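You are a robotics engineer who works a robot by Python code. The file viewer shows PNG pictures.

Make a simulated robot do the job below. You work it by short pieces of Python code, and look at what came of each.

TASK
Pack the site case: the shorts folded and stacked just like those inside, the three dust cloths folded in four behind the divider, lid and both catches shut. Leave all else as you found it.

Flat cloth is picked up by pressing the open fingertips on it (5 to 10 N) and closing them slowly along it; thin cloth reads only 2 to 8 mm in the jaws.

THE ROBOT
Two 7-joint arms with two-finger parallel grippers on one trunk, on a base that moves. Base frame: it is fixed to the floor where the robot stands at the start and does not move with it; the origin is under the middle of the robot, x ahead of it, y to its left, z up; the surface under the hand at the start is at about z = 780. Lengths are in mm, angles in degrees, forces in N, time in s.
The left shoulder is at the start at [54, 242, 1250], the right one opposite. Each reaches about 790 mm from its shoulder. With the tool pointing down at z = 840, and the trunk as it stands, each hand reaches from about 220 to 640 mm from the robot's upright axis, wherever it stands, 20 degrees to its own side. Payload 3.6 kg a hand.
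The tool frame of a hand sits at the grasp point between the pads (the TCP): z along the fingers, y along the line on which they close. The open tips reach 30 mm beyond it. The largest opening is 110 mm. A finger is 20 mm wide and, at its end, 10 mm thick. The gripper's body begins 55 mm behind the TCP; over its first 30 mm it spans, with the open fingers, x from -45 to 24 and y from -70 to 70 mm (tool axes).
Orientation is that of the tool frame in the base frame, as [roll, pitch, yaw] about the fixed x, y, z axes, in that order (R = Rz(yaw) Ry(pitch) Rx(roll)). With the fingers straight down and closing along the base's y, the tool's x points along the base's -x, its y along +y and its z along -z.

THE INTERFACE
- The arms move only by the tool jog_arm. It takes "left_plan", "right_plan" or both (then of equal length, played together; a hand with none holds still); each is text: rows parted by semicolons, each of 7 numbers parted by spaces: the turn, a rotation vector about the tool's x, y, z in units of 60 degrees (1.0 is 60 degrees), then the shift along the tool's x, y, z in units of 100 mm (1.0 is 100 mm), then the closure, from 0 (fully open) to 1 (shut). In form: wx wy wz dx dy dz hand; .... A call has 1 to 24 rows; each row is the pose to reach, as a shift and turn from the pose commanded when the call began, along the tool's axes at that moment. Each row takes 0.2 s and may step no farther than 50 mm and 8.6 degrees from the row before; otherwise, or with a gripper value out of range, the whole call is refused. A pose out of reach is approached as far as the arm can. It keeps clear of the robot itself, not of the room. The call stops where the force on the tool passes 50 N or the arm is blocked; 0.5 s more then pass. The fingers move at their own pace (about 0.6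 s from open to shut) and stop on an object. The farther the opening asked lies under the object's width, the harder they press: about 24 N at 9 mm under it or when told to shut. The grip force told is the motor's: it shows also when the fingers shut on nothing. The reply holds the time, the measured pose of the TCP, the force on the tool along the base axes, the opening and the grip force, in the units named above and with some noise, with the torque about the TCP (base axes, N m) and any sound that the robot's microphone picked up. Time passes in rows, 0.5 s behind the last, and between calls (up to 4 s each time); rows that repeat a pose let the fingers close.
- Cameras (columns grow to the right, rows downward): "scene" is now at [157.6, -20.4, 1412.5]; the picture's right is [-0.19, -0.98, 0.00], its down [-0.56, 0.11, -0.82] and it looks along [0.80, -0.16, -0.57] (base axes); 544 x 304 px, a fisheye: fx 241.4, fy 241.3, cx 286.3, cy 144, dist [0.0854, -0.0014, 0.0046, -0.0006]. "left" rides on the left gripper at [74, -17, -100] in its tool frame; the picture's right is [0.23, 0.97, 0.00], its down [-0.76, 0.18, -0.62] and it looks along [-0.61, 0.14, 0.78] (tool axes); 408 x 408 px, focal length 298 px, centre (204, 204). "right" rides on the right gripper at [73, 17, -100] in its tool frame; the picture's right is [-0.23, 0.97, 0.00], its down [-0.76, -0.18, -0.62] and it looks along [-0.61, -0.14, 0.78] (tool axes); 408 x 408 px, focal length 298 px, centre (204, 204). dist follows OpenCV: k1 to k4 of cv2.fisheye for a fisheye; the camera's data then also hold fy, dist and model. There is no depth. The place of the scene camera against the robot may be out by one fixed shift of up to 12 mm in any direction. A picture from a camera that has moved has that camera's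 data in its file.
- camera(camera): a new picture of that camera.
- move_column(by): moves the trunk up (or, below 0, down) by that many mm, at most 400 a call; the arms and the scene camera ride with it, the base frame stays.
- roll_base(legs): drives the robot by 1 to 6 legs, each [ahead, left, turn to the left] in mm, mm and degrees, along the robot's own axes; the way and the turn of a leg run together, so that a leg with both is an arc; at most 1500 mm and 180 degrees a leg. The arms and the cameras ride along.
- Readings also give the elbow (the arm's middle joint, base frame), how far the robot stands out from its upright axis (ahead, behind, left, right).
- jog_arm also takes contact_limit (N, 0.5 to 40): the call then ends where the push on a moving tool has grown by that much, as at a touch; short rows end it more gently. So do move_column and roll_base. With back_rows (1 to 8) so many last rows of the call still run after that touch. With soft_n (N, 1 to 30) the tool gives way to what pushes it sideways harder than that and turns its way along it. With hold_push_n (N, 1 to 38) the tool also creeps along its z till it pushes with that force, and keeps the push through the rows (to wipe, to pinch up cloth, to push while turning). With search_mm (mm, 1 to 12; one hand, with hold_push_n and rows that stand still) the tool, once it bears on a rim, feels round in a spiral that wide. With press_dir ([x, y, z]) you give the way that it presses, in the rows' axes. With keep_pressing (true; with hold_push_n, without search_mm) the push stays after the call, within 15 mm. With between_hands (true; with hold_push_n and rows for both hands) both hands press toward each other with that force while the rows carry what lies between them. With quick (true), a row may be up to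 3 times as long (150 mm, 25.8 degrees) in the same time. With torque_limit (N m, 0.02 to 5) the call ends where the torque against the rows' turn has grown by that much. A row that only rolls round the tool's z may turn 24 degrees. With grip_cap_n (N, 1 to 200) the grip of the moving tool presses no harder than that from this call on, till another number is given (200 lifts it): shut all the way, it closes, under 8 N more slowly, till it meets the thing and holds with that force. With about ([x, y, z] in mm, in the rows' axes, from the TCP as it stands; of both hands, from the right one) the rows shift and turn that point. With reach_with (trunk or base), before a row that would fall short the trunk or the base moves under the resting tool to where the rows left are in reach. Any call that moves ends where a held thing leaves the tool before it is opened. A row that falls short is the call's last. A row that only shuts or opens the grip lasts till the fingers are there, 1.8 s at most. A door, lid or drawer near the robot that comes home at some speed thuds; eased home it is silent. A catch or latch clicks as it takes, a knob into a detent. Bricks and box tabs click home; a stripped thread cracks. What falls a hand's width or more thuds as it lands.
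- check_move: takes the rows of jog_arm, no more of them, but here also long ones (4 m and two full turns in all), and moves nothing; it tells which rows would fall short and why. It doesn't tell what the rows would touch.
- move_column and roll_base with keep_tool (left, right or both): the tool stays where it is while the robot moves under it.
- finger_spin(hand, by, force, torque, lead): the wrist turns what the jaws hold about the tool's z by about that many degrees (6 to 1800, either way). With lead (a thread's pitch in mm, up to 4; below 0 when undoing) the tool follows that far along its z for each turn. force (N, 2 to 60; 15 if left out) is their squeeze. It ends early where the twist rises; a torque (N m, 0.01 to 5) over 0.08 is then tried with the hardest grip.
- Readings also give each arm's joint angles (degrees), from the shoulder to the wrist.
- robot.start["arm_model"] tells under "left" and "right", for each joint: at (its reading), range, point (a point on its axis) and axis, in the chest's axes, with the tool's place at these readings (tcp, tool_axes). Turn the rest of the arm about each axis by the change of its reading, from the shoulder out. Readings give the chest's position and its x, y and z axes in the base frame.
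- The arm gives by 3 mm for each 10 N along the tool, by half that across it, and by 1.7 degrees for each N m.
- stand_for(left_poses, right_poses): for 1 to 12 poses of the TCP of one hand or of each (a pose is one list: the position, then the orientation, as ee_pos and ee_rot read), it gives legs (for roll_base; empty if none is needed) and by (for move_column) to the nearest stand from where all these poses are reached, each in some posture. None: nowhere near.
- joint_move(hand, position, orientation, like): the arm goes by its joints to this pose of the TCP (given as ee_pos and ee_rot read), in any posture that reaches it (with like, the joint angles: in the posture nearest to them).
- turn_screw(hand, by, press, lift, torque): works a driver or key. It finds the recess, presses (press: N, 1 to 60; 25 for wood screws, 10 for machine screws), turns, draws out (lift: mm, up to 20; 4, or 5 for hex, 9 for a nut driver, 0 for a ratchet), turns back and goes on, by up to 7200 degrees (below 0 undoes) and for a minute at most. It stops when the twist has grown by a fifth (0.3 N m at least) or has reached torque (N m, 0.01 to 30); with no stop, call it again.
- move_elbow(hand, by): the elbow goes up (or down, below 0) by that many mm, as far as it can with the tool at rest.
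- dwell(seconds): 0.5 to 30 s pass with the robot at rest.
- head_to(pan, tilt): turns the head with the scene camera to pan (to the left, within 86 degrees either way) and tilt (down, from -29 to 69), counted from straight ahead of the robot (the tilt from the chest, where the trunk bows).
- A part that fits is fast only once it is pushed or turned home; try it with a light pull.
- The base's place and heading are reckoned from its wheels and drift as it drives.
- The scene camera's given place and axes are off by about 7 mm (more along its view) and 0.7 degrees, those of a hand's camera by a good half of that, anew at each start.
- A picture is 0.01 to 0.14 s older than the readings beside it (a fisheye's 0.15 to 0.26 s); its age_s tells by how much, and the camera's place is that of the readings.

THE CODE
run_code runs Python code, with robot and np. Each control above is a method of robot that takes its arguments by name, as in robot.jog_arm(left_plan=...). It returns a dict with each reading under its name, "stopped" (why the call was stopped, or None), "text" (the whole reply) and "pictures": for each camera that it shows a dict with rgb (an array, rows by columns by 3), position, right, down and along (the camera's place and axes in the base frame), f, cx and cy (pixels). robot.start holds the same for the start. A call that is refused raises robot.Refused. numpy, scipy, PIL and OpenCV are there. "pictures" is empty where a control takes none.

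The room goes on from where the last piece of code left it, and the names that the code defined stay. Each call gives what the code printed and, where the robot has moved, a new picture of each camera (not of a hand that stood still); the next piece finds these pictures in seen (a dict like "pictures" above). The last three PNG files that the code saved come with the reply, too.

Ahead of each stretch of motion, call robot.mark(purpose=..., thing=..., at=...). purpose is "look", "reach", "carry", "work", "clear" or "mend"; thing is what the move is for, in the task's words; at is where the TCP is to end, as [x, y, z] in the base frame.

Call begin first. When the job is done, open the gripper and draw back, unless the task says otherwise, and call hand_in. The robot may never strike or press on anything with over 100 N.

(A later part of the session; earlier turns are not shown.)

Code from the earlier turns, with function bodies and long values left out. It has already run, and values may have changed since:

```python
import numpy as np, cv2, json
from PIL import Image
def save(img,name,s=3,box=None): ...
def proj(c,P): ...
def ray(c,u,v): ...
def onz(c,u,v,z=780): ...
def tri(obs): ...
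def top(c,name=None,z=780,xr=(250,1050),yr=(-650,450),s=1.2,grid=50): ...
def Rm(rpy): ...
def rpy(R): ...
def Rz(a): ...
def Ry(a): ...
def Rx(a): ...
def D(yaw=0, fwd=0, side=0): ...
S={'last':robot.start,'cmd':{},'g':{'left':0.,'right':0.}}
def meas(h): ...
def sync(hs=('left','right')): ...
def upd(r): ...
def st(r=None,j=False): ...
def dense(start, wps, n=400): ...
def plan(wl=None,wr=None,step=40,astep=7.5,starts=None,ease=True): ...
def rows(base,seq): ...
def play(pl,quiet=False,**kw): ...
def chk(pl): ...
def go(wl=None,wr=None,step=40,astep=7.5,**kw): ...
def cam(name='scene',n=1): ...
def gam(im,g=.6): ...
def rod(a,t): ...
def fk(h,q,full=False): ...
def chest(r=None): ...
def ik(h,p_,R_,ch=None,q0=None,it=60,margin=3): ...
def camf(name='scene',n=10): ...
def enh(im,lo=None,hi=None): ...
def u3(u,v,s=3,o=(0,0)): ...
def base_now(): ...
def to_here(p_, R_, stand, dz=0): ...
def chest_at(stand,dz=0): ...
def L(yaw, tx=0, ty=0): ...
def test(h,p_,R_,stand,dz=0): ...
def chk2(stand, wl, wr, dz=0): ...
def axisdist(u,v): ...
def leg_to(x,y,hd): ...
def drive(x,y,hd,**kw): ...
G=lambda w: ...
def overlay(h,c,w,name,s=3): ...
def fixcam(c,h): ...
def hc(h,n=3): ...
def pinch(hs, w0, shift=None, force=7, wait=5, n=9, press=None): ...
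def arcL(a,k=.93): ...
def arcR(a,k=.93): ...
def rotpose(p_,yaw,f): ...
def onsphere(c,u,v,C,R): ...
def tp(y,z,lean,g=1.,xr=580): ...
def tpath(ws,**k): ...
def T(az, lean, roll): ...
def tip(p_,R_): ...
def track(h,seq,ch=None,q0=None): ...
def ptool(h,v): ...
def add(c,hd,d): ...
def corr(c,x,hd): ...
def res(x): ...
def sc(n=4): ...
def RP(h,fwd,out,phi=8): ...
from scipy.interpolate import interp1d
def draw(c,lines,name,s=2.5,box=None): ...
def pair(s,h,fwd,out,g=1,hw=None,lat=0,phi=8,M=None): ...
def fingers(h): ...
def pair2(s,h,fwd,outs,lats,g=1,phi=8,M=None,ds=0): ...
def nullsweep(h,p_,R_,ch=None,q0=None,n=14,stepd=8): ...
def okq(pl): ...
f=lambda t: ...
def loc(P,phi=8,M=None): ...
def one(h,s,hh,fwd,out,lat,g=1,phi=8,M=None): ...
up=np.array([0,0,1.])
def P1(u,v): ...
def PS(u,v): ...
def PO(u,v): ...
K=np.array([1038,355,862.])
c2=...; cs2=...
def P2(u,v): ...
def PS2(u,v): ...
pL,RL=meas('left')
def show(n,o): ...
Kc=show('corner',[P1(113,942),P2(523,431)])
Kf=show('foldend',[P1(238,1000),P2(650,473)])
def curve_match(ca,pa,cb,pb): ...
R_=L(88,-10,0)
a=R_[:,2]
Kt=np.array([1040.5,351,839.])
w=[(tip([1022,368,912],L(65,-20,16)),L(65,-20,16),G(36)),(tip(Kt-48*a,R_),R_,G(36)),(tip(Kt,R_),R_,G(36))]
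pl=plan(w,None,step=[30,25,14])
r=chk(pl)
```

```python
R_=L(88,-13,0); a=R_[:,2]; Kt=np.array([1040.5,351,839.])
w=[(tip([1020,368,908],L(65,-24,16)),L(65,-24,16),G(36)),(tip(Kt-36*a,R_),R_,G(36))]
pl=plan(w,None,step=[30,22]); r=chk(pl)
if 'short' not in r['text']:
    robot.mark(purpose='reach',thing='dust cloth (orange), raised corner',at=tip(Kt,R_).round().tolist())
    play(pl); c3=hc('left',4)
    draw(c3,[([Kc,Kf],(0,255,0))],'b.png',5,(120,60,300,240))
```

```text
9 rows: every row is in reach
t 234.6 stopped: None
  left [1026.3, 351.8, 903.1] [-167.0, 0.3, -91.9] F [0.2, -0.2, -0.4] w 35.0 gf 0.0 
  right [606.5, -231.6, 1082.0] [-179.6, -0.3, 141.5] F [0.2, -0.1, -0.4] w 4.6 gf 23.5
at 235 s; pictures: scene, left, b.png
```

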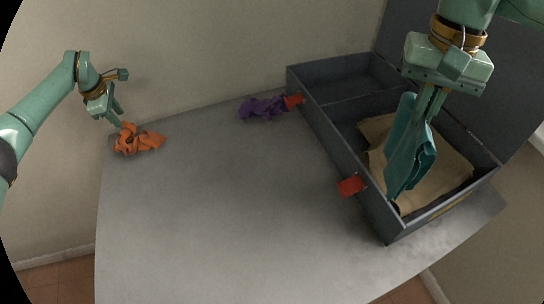

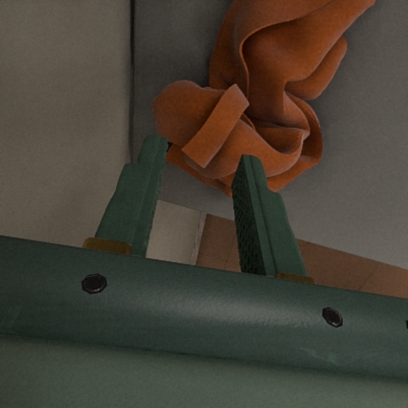

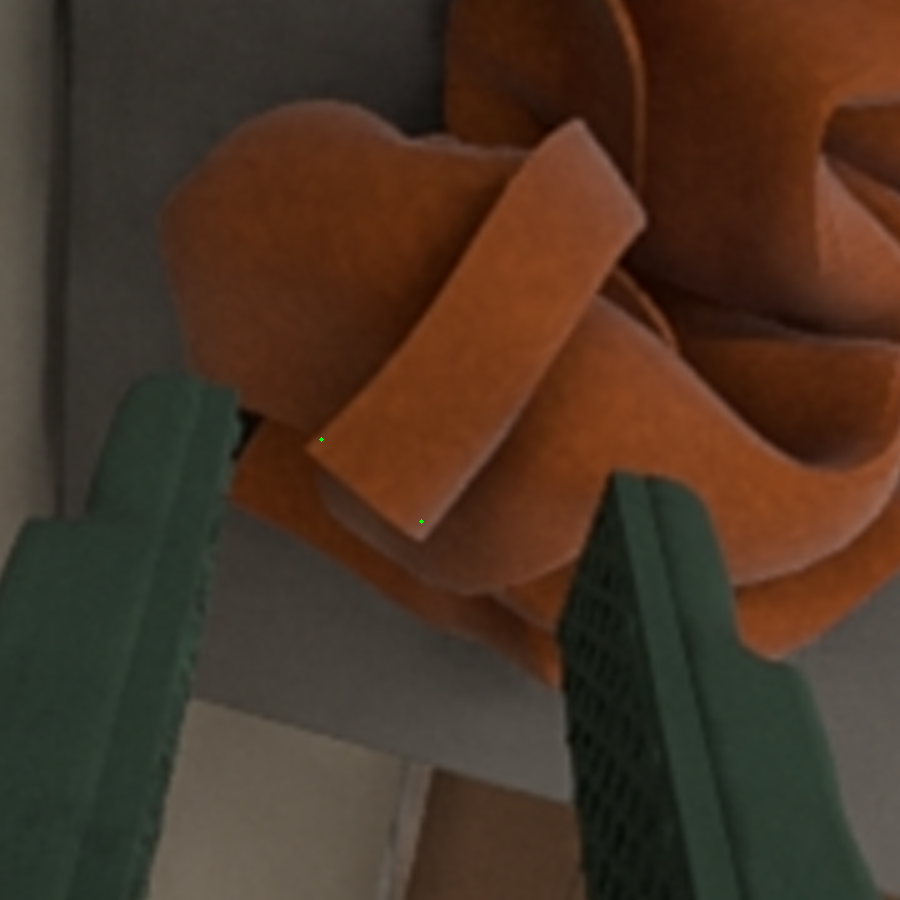

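```python
def P3(u,v): return (c3,*u3(u,v,5,(120,60)))
pL,RL=meas('left')
Kc=show('corner',[P1(113,942),P2(523,431),P3(307,450)]); Kf=show('foldend',[P1(238,1000),P2(650,473),P3(424,542)])
R_=L(82,-13,1); a=R_[:,2]; Kt=np.array([1041,352.5,840.])
p0=tip(Kt,R_); print('corner in tool',R_.T@(Kc-p0),'fold',R_.T@(Kf-p0))
pl=plan([(p0,R_,G(34))],None,step=12); r=chk(pl)
if 'short' not in r['text']:
    play(pl,contact_limit=6)
    c4=hc('left',3); save(gam(c4['rgb']),'b.png',5,(120,60,300,240))
```

```text
corner [1046.4  354.7  857.9] [array([-1.1,  0.6]), array([0.6, 0.6]), array([ 1.7, -1.6])] tool [-3.3 -9.3 48.5]
foldend [1034.2  371.7  840.7] [array([0.2, 1.1]), array([-0.4,  0.4]), array([ 0.3, -2.1])] tool [-19.9   7.   62.5]
corner in tool [-3.17710269 -8.97538534 13.69801334] fold [-18.12266308   9.07586889  27.45735561]
4 rows: every row is in reach
t 236.4 stopped: None
  left [1034.1, 353.4, 869.0] [-167.2, 0.6, -97.8] F [0.1, -0.2, -0.4] w 35.0 gf 0.0 
  right [606.4, -231.5, 1082.0] [-179.6, -0.3, 141.5] F [0.2, -0.1, -0.3] w 4.6 gf 23.9
at 236 s; pictures: scene, left, b.png
```

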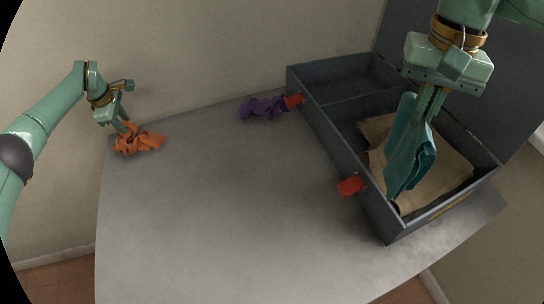

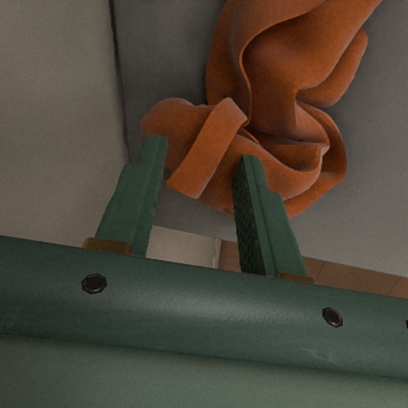

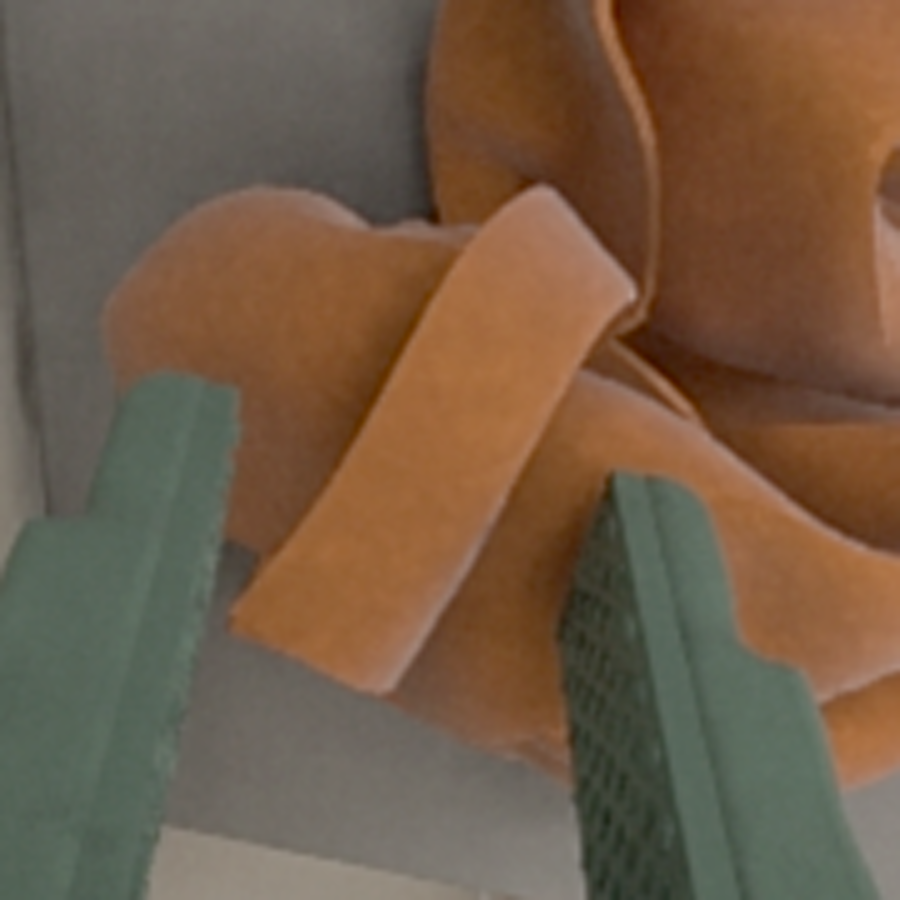

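```python
p0,R_=S['cmd']['left']; ty=R_[:,1]
seq=[(p0+ty*s+up*z,R_,G(w)) for s,z,w in ((1,0.5,27),(2,2,21),(3,3.5,15),(4,4.5,9),(4.5,5,3),(4.5,5,0),(4.5,5,0))]
robot.mark(purpose='reach',thing='dust cloth (orange), raised corner',at=seq[-1][0].round().tolist())
play({'left':seq}); c5=hc('left',3); save(gam(c5['rgb']),'b.png',5,(120,60,300,240)); cs=sc(5); save(gam(cs['rgb']),'a.png',11,(85,95,175,165))
```

```text
t 238.3 stopped: None
  left [1029.6, 354.4, 873.0] [-167.1, 0.7, -97.8] F [0.3, -0.1, -0.6] w 1.9 gf 24.1 
  right [606.4, -231.5, 1082.0] [-179.6, -0.3, 141.5] F [0.4, 0.2, -0.2] w 4.6 gf 24.2
at 238 s; pictures: scene, left, b.png, a.png
```

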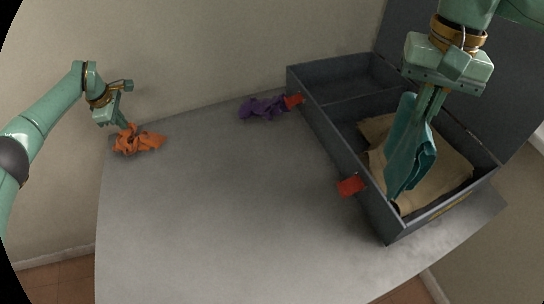

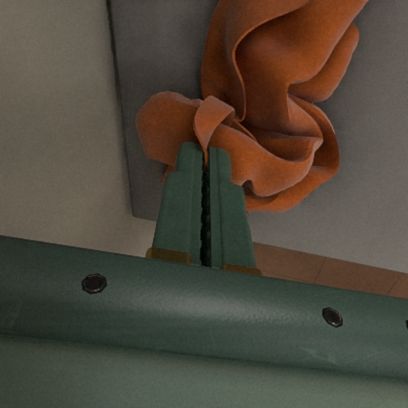

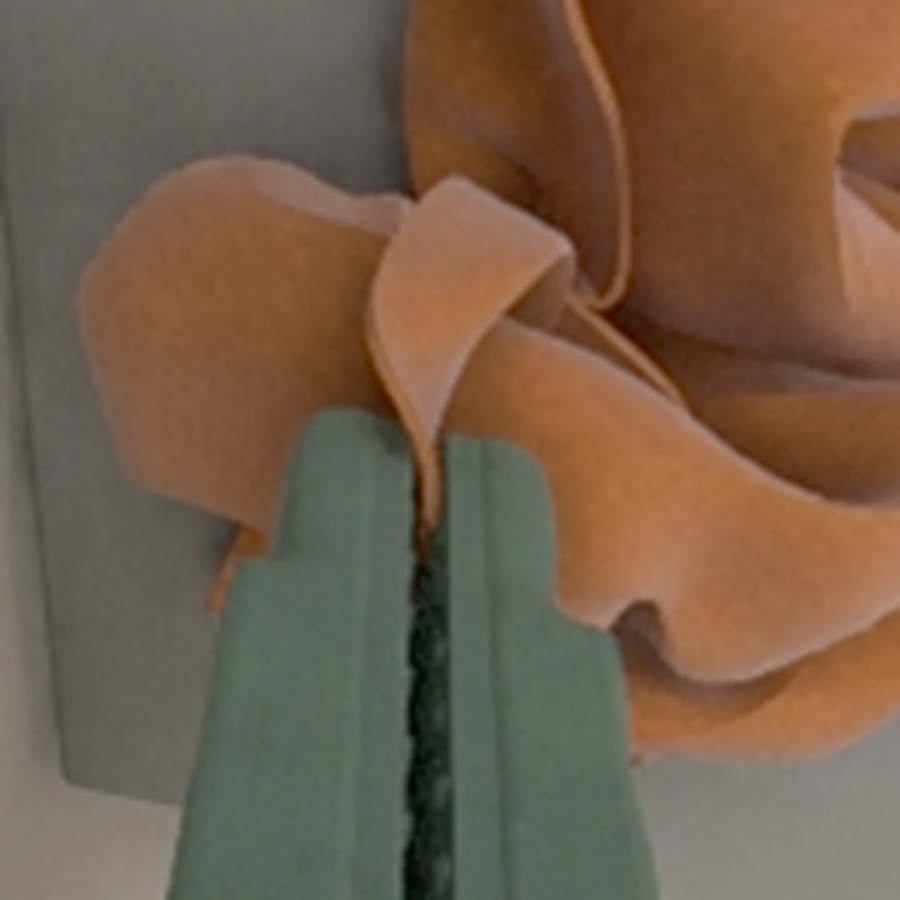

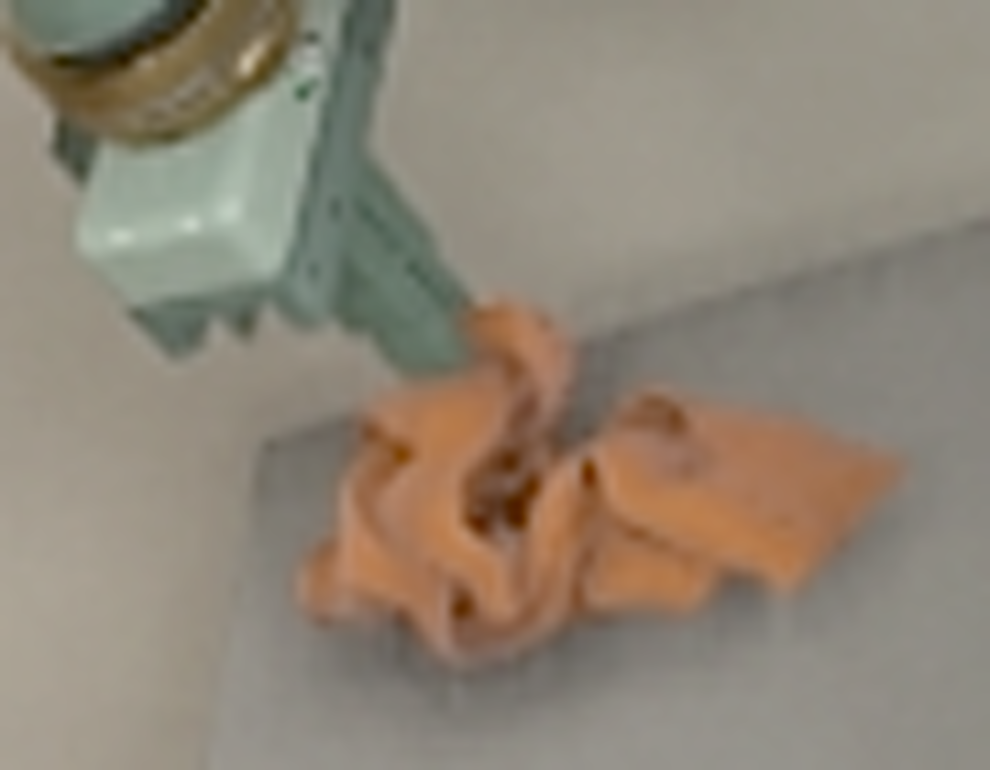

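```python
RLh=Rz(-27.1)@Rx(-13)@D(97)
w=[(tip([1015,345,930],L(80,-15,2)),L(80,-15,2),1),(tip([945,305,1070],L(77,-14,6)),L(77,-14,6),1),(tip([840,200,1185],L(73,-6,10)),L(73,-6,10),1),(tip([735,75,1215],RLh),RLh,1)]
pl=plan(w,None,step=[24,34,38,34]); r=chk(pl)
if 'short' not in r['text']:
    robot.mark(purpose='carry',thing='dust cloth (orange), lift by a corner',at=w[-1][0].round().tolist())
    play(pl)
```

```text
20 rows: every row is in reach
t 242.9 stopped: None
  left [738.0, 81.9, 1244.0] [178.5, -13.0, -109.7] F [0.5, -0.3, -1.0] w 1.9 gf 23.7 
  right [606.3, -231.4, 1082.1] [-179.6, -0.2, 141.5] F [-0.5, 0.1, -0.4] w 4.6 gf 24.2
at 243 s; pictures: scene, left
```

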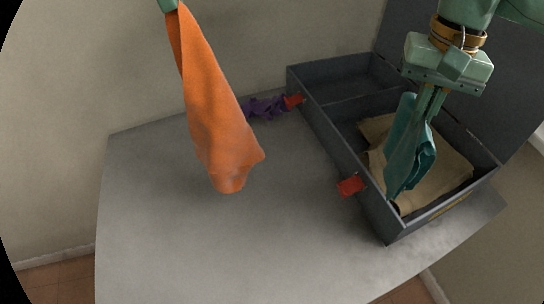

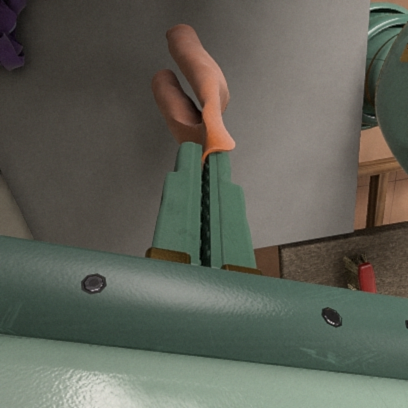

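```python
cs=sc(5); cl=hc('left',2); save(cs['rgb'],'a.png',2.5); save(gam(cl['rgb']),'b.png',2)
top(cs,'c.png',888,(450,1180),(-680,-100),1.4)
```

```text
at 245 s; pictures: a.png, b.png, c.png
```

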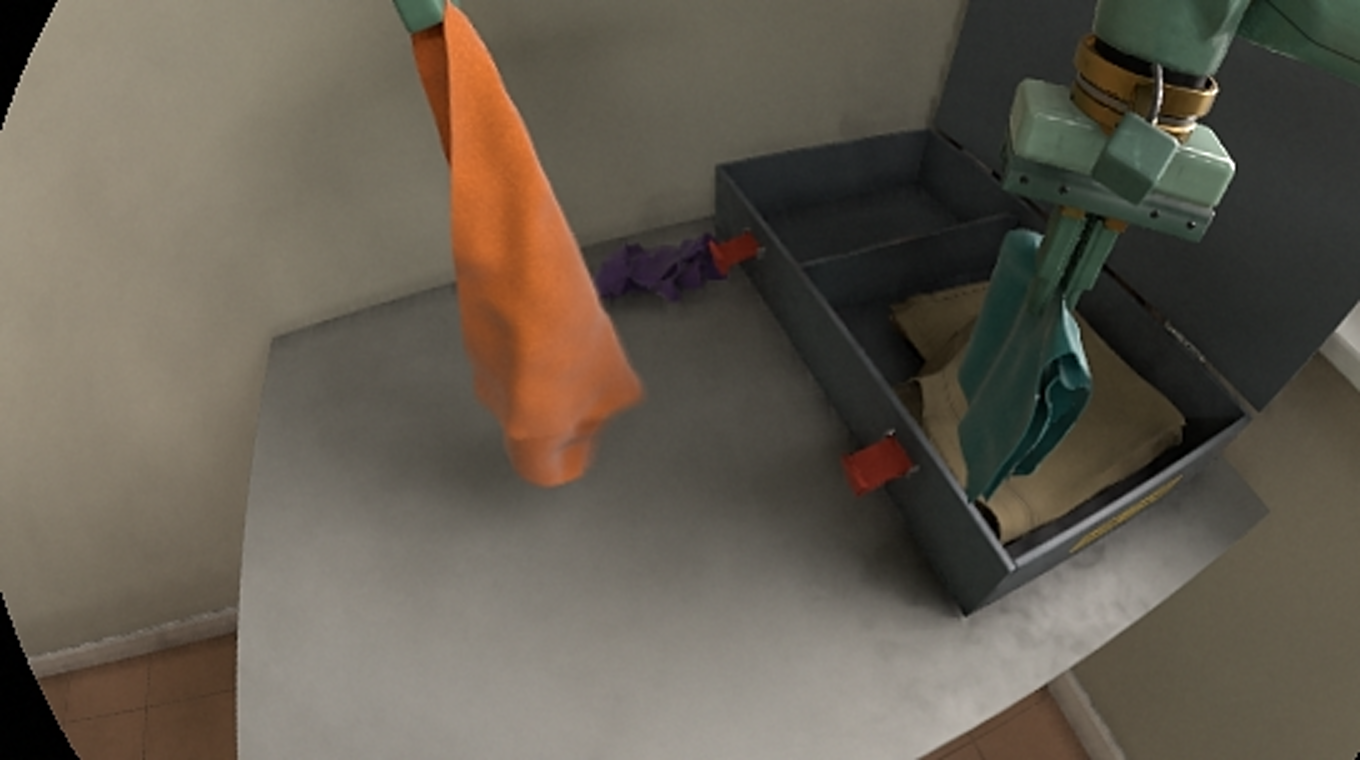

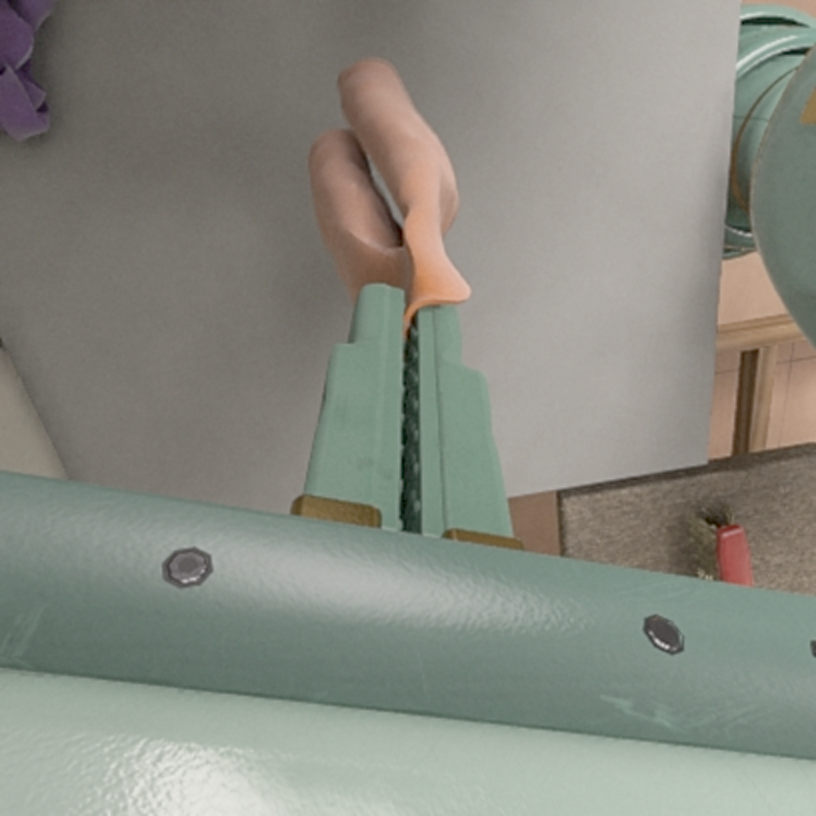

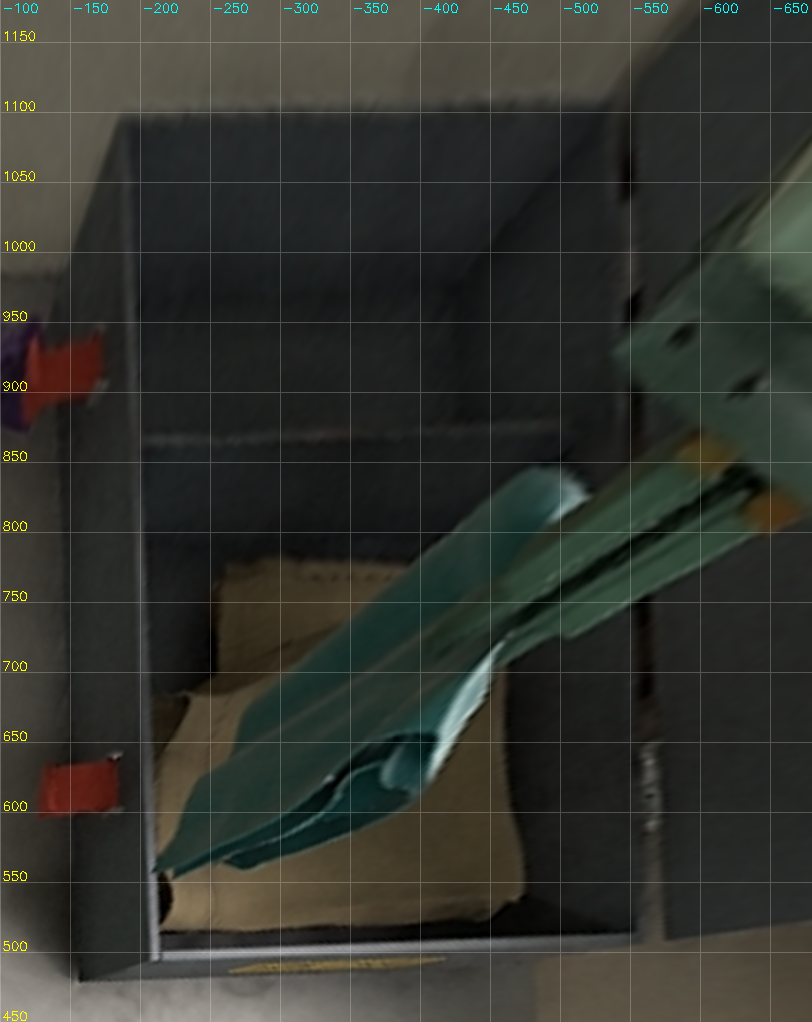

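```python
print(S['last']['left_elbow'],S['last']['right_elbow'])
for B in ((255,-160,40),(258,-130,42),(258,-180,36)):
    print(B)
    for t_,ly in (([995,-490,1020],20),([995,-500,900],30),([995,-420,803],45),([995,-200,900],-15),([995,-325,803],-45)):
        R_=L(2,0,ly); print('  ',t_,ly,test('right',tip(t_,R_),R_,B))
    R_=L(-90,-30,0); print('   purple',test('right',tip([1030,-50,800],R_),R_,B))
```

```text
[723.9, 356.9, 1266.1] [366.0, -390.9, 1260.9]
(255, -160, 40)
   [995, -490, 1020] 20 e0/0 reach 540 q[121, 83, -102, 64, -160, 133, 145] wrist[326, -671, 115] elbow[718, -486, 1182]
   [995, -500, 900] 30 e0/0 reach 537 q[91, 81, -94, 65, -149, 110, 169] wrist[365, -652, -16] elbow[725, -477, 1150]
   [995, -420, 803] 45 e0/0 reach 562 q[94, 55, -133, 53, -128, 96, -165] wrist[466, -556, -133] elbow[777, -355, 1126]
   [995, -200, 900] -15 e0/0 reach 526 q[99, 69, -100, 70, -99, 84, -169] wrist[445, -550, 19] elbow[759, -419, 1158]
   [995, -325, 803] -45 e0/0 reach 592 q[56, 69, -74, 33, -54, 88, 132] wrist[329, -722, -156] elbow[733, -442, 1076]
   purple e0/0 reach 538 q[81, 42, -92, 65, -147, 72, -33] wrist[540, -344, -88] elbow[775, -282, 1085]
(258, -130, 42)
   [995, -490, 1020] 20 e0/0 reach 543 q[3, 95, 10, 63, -151, 126, 146] wrist[281, -705, 108] elbow[711, -464, 1196]
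   [995, -500, 900] 30 e0/0 reach 538 q[93, 87, -99, 65, -146, 106, 168] wrist[320, -687, -24] elbow[720, -455, 1155]
   [995, -420, 803] 45 e0/0 reach 555 q[95, 63, -133, 57, -130, 94, -165] wrist[425, -594, -140] elbow[777, -347, 1131]
   [995, -200, 900] -15 e0/0 reach 517 q[42, 59, -7, 73, -155, 124, 168] wrist[404, -588, 13] elbow[741, -377, 1042]
   [995, -325, 803] -45 e0/0 reach 599 q[53, 70, -78, 24, -49, 95, 123] wrist[282, -754, -164] elbow[741, -402, 1073]
   purple e0/0 reach 515 q[80, 51, -92, 74, -149, 72, -31] wrist[506, -384, -94] elbow[783, -285, 1091]
(258, -180, 36)
   [995, -490, 1020] 20 e0/0 reach 540 q[111, 76, -93, 64, -160, 135, 148] wrist[381, -624, 124] elbow[723, -505, 1184]
   [995, -500, 900] 30 e0/0 reach 538 q[87, 73, -87, 65, -154, 116, 168] wrist[417, -603, -8] elbow[729, -494, 1140]
   [995, -420, 803] 45 e0/0 reach 571 q[93, 46, -133, 48, -126, 98, -167] wrist[512, -502, -125] elbow[774, -361, 1119]
   [995, -200, 900] -15 e0/0 reach 536 q[98, 59, -98, 65, -99, 85, -168] wrist[491, -496, 27] elbow[763, -425, 1155]
   [995, -325, 803] -45 e0/0 reach 588 q[60, 65, -71, 36, -61, 84, 139] wrist[387, -677, -147] elbow[728, -470, 1070]
   purple e0/0 reach 560 q[82, 31, -92, 55, -146, 71, -36] wrist[571, -284, -83] elbow[763, -276, 1080]
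at 245 s; pictures: none, as the robot has not moved
```

```python
robot.mark(purpose='carry',thing='dust cloth (teal), to the case',at=[714,32,1082])
drive(256,-158,40)
upd(robot.head_to(pan=-22,tilt=46)); sync()
cs=sc(5); save(cs['rgb'],'a.png',2.5); top(cs,'c.png',888,(450,1180),(-680,-100),1.4); print(S['last']['left_elbow'],S['last']['right_elbow'],S['last']['right_joint angles'])
```

```text
base [257.5, -164.1, 37.9] [302.4, -126.4, 1167.2]
t 247.8 stopped: None
  left [491.6, 261.7, 1244.0] [178.4, -12.9, -44.8] F [0.5, 0.2, -0.9] w 1.9 gf 23.6 
  right [719.4, 9.6, 1081.8] [-179.6, -0.3, -153.7] F [-0.4, -0.2, -0.3] w 4.4 gf 24.5 
[236.9, 364.9, 1265.9] [761.0, -276.1, 1260.9] [121.5, 35.6, -98.5, 103.1, -107.4, 110.6, -138.1]
at 250 s; pictures: scene, right, left, a.png, c.png
```

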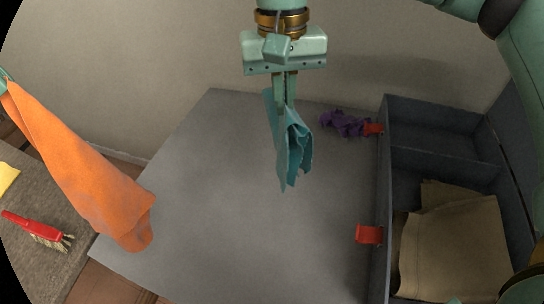

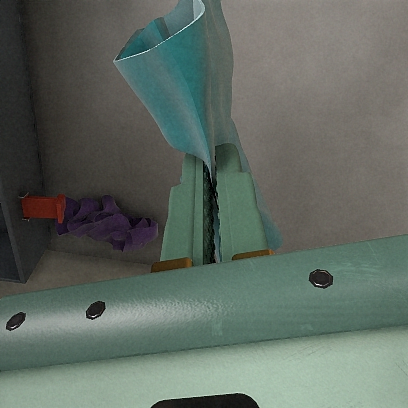

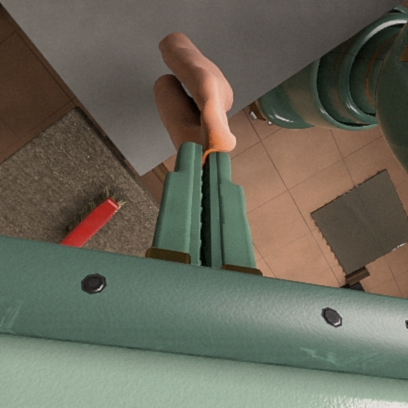

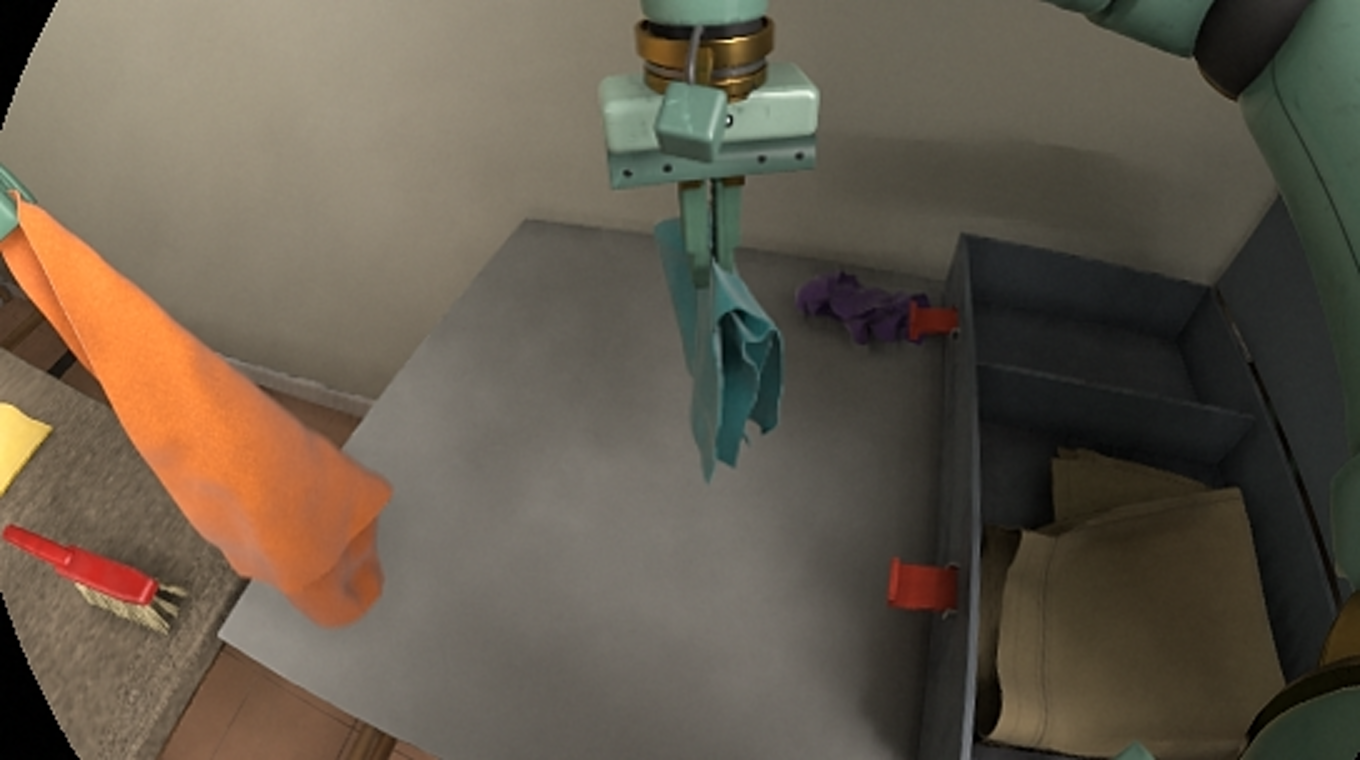

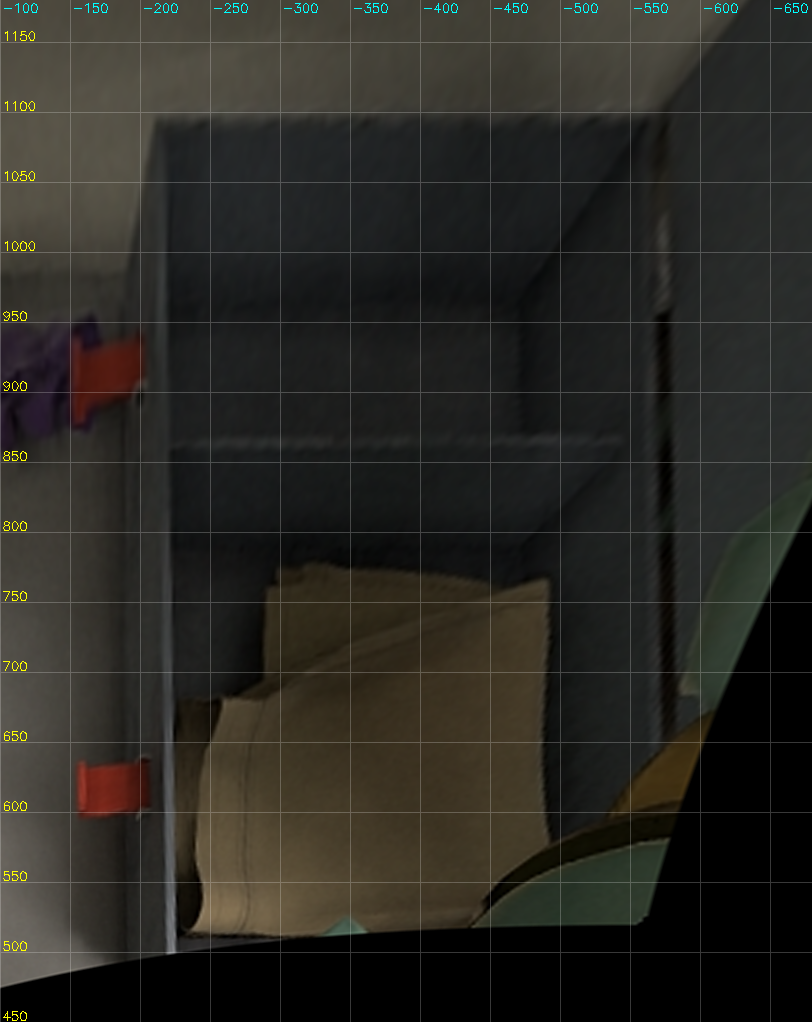

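```python
def LR(yaw,ly,lx=0): return L(yaw,lx,ly)
w=[(tip([830,-120,1050],LR(-45,0)),LR(-45,0),1),(tip([925,-300,1040],LR(-118,6)),LR(-118,6),1),(tip([972,-440,1005],LR(-179,16)),LR(-179,16),1)]
pl=plan(None,w,step=34,astep=8); r=chk(pl)
q,wst,pts=track('right',pl['right']); print(q.round(),wst,pts[3].round())
if 'short' not in r['text']:
    robot.mark(purpose='carry',thing='dust cloth (teal), over the far compartment',at=w[-1][0].round().tolist())
    play(pl); print(S['last']['right_elbow'],S['last']['right_joint angles'])
```

```text
27 rows: right hand would fall short: row 21 (row 21: joint 3, 7 at its end (1 is at the shoulder); short by 25.0 mm and 211.0 degrees; another posture of the arm reaches the last pose; with reach_with the robot looks for a place from which the rows are in reach)
[ 123.   81. -109.   74. -149.  130.  -20.] 0.21618650586660942 [ 710. -500. 1187.]
at 250 s; pictures: scene
```

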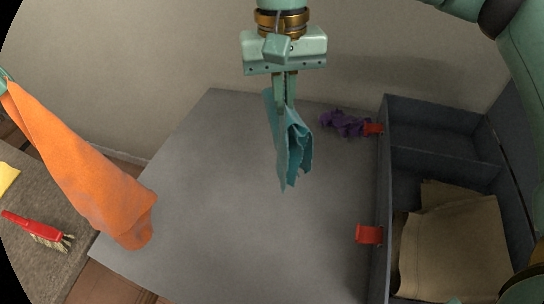

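```python
cs=sc(5); cr=hc('right',3); save(gam(cs['rgb']),'a.png',5,(350,20,544,220)); save(gam(cr['rgb']),'b.png',2.2); Image.fromarray(gam(top(cr,None,888,(800,1150),(-640,-180),1.8,25))).save('c.png')
```

```text
at 250 s; pictures: a.png, b.png, c.png
```

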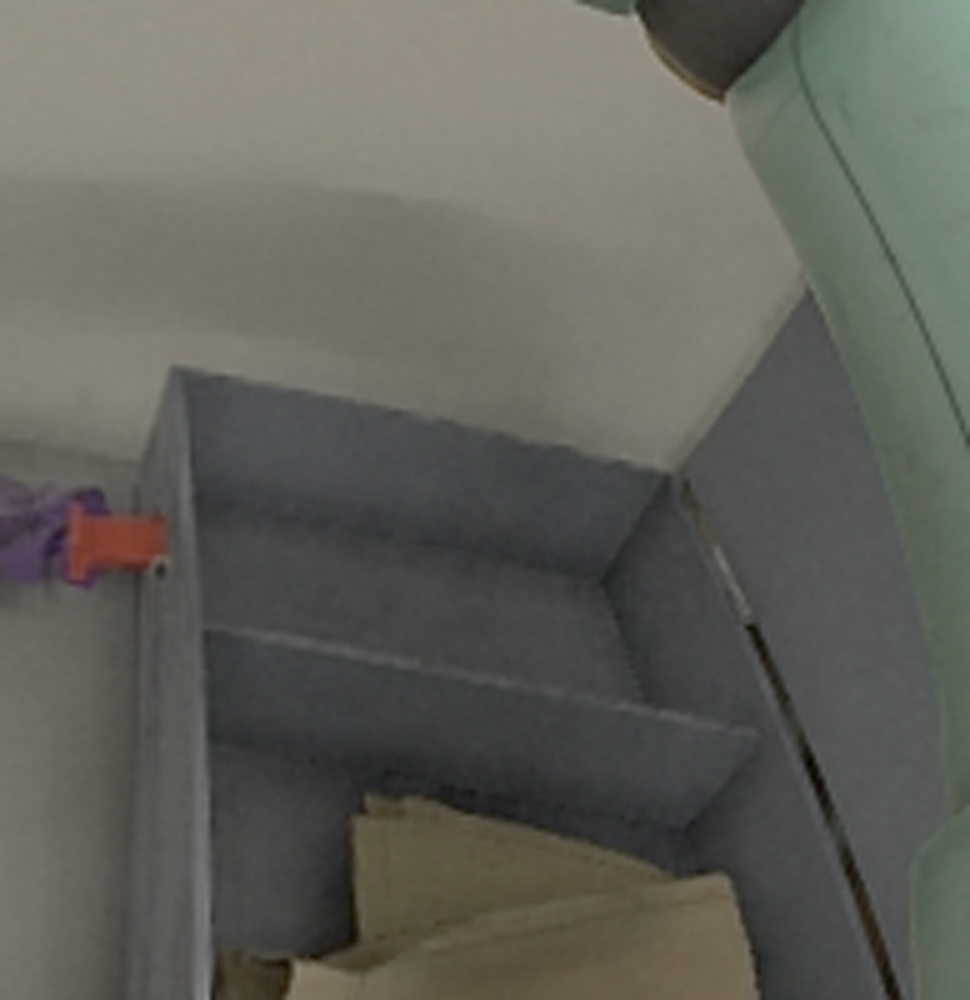

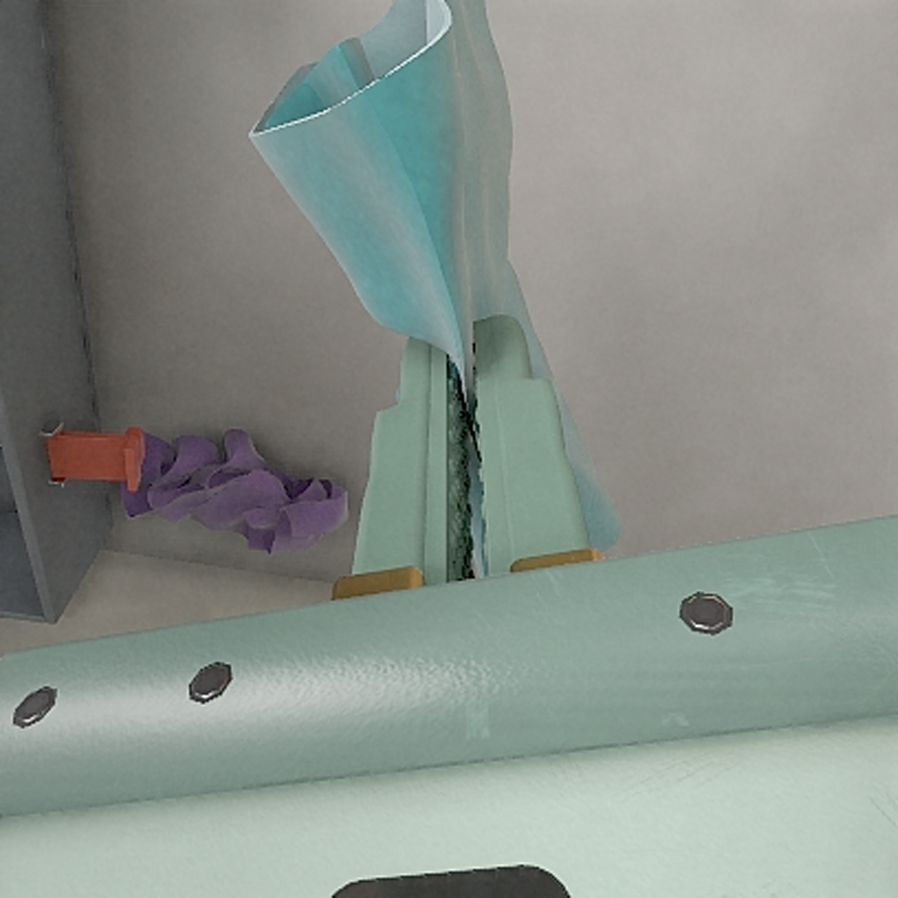

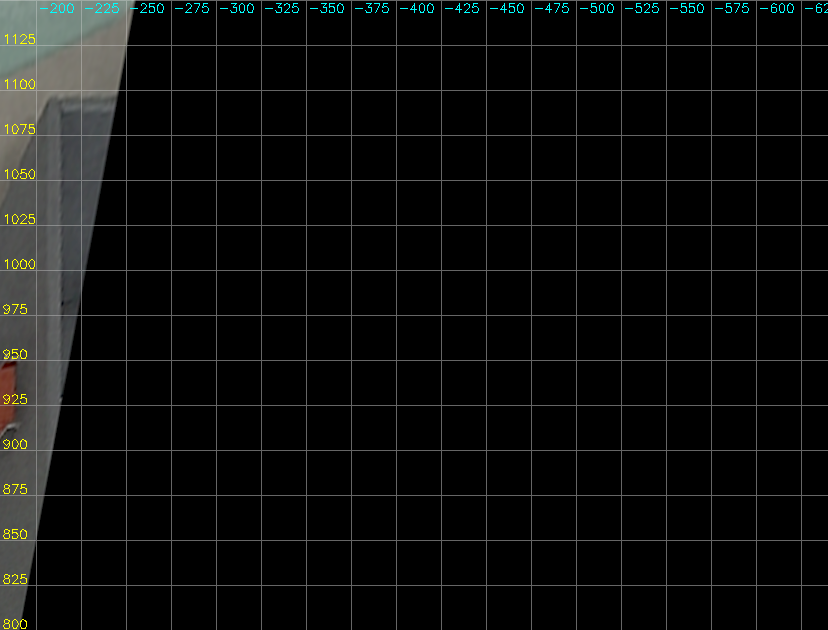

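```python
cr_pu=cr; cs_pu=cs
n=len(pl['right']); a_={'right':pl['right'][:n//2]}; b_={'right':pl['right'][n//2:]}
o_,t_=okq(a_); print(t_)
if o_:
    robot.mark(purpose='carry',thing='dust cloth (teal), over the far compartment',at=w[-1][0].round().tolist())
    play(a_,quiet=True)
    o_,t_=okq(b_); print(t_)
    if o_ and not S['bad']: play(b_)
    print(S['last']['right_elbow'],S['last']['right_joint angles'])
```

```text
every row is in reach
every row is in reach
t 257.3 stopped: None
  left [491.6, 261.3, 1244.4] [178.4, -12.9, -44.9] F [0.2, 0.5, -0.9] w 1.9 gf 23.8 
  right [972.4, -431.0, 1032.7] [164.0, 0.2, 0.8] F [0.1, -0.4, -0.1] w 4.2 gf 23.6 
[710.1, -498.9, 1184.9] [120.3, 80.8, -105.1, 73.9, -150.1, 130.8, -20.3]
at 257 s; pictures: scene, right
```

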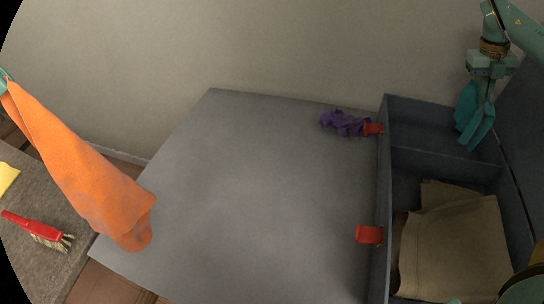

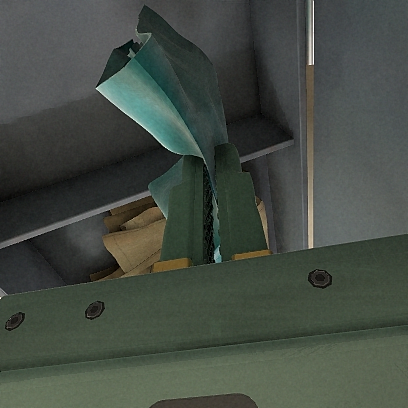

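```python
cs=sc(5); cr=hc('right',3); save(gam(cs['rgb']),'a.png',5,(350,20,544,220)); save(gam(cr['rgb']),'b.png',2.2); Image.fromarray(gam(top(cr,None,888,(800,1150),(-640,-180),1.8,25))).save('c.png')
```

```text
at 258 s; pictures: a.png, b.png, c.png
```

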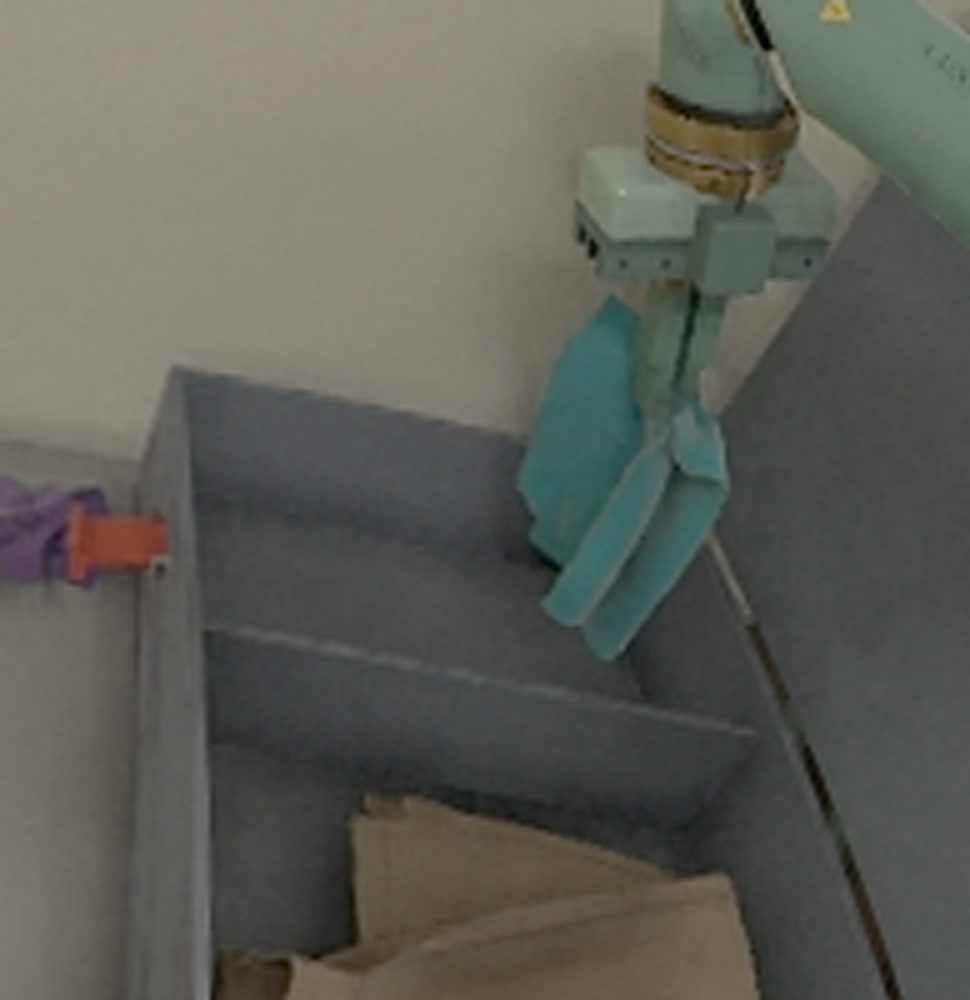

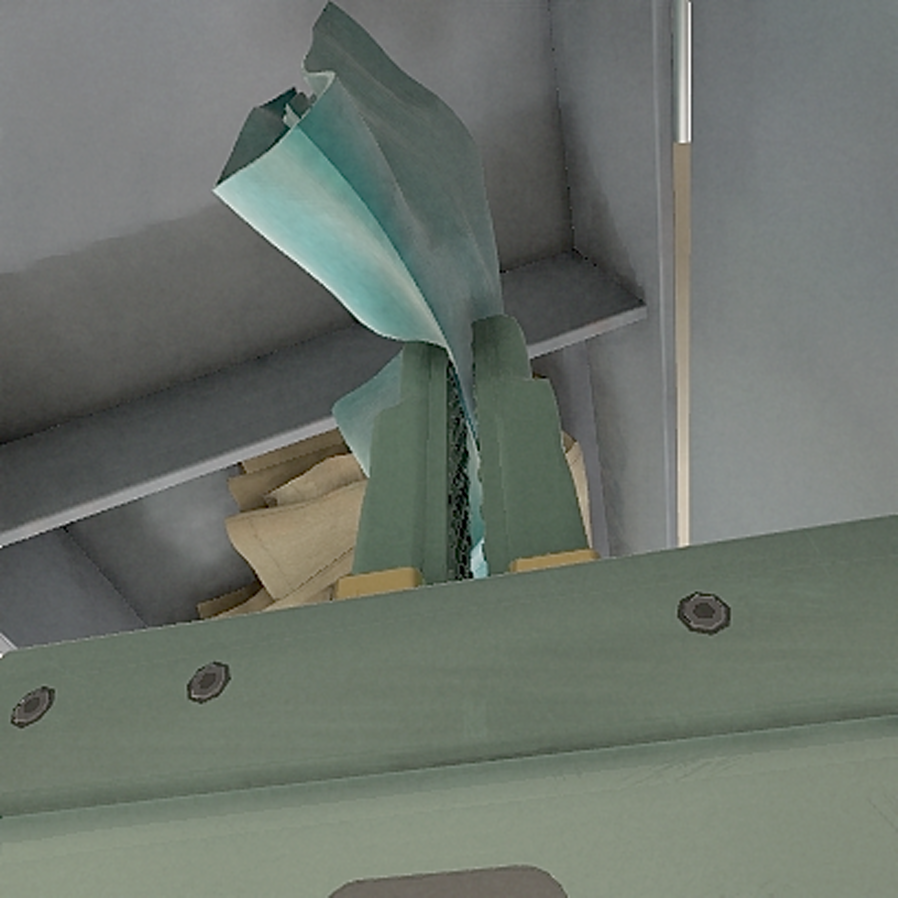

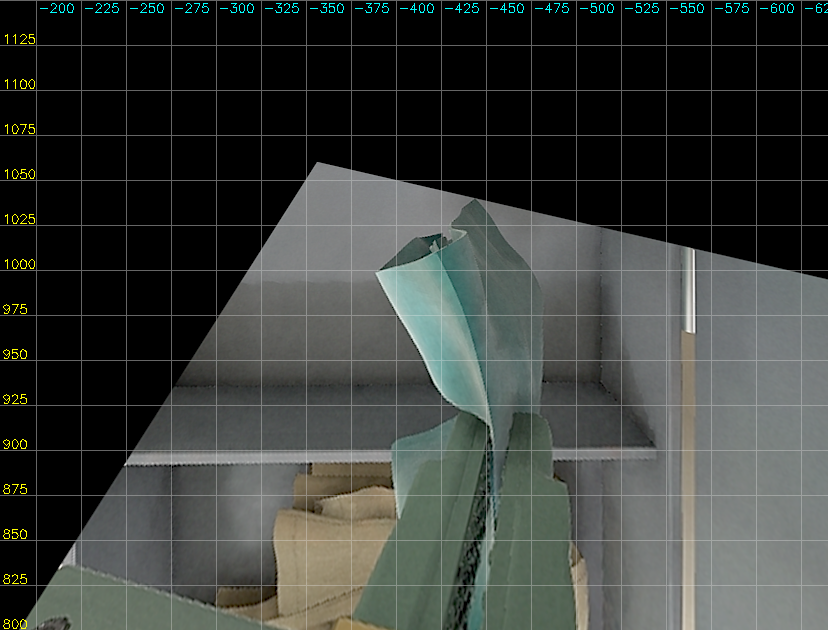

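```python
def PSx(u,v): return (cs,*u3(u,v,5,(350,20)))
def PRx(u,v): return (cr,*u3(u,v,2.2))
for n_,a_,b_ in (('ridge far end',(612,296),(213,190)),('foot',(530,543),(329,2)),('foot2',(517,485),(293,88)),('foot2b',(517,485),(329,2)),('foot3',(570,570),(329,2))):
    print(n_,tri([PSx(*a_),PRx(*b_)]))
X0=985
def lay_path(x0,ys,sg,zf=788,yaw=-179.3):
    # ys: tip y at first touch; sg: direction of travel along y
    pts=[(ys+sg*18,zf+165,24),(ys,zf+128,29),(ys+sg*22,zf+106,32),(ys+sg*62,zf+84,36),(ys+sg*96,zf+48,42),(ys+sg*120,zf+19,46)]
    return [(tip([x0,y,z],LR(yaw,sg*l)),LR(yaw,sg*l),1) for y,z,l in pts]
w=lay_path(X0,-522,1); pl=plan(None,w,step=[28,20,16,16,16,14]); r=chk(pl)
q,wst,pts=track('right',pl['right']); print(q.round(),wst,pts[3].round())
print([track('right',pl['right'][:k])[2][3].round().tolist() for k in (3,6,9)])
```

```text
ridge far end (array([1023.95003989, -412.8550184 , 1033.83581904]), [array([-3. , -1.5]), array([30.2,  6.6])])
foot (array([1035.68406459, -452.49644817,  852.52326804]), [array([-1.6, -0.7]), array([7.2, 2.1])])
foot2 (array([1022.18953513, -423.78024738,  900.55346213]), [array([0.2, 0.1]), array([-1.2, -0.3])])
foot2b (array([1041.54714253, -439.2725374 ,  887.02748364]), [array([1.5, 0.6]), array([-7.3, -1.9])])
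foot3 (array([1028.01270868, -465.87420542,  848.41116237]), [array([-5.9, -2.7]), array([25.2,  8.7])])
18 rows: every row is in reach
[  87.   53. -114.   54. -145.  109.   11.] 0.18773812192474382 [ 767. -366. 1106.]
[[709.0, -502.0, 1174.0], [714.0, -496.0, 1162.0], [730.0, -472.0, 1156.0]]
at 258 s; pictures: scene
```

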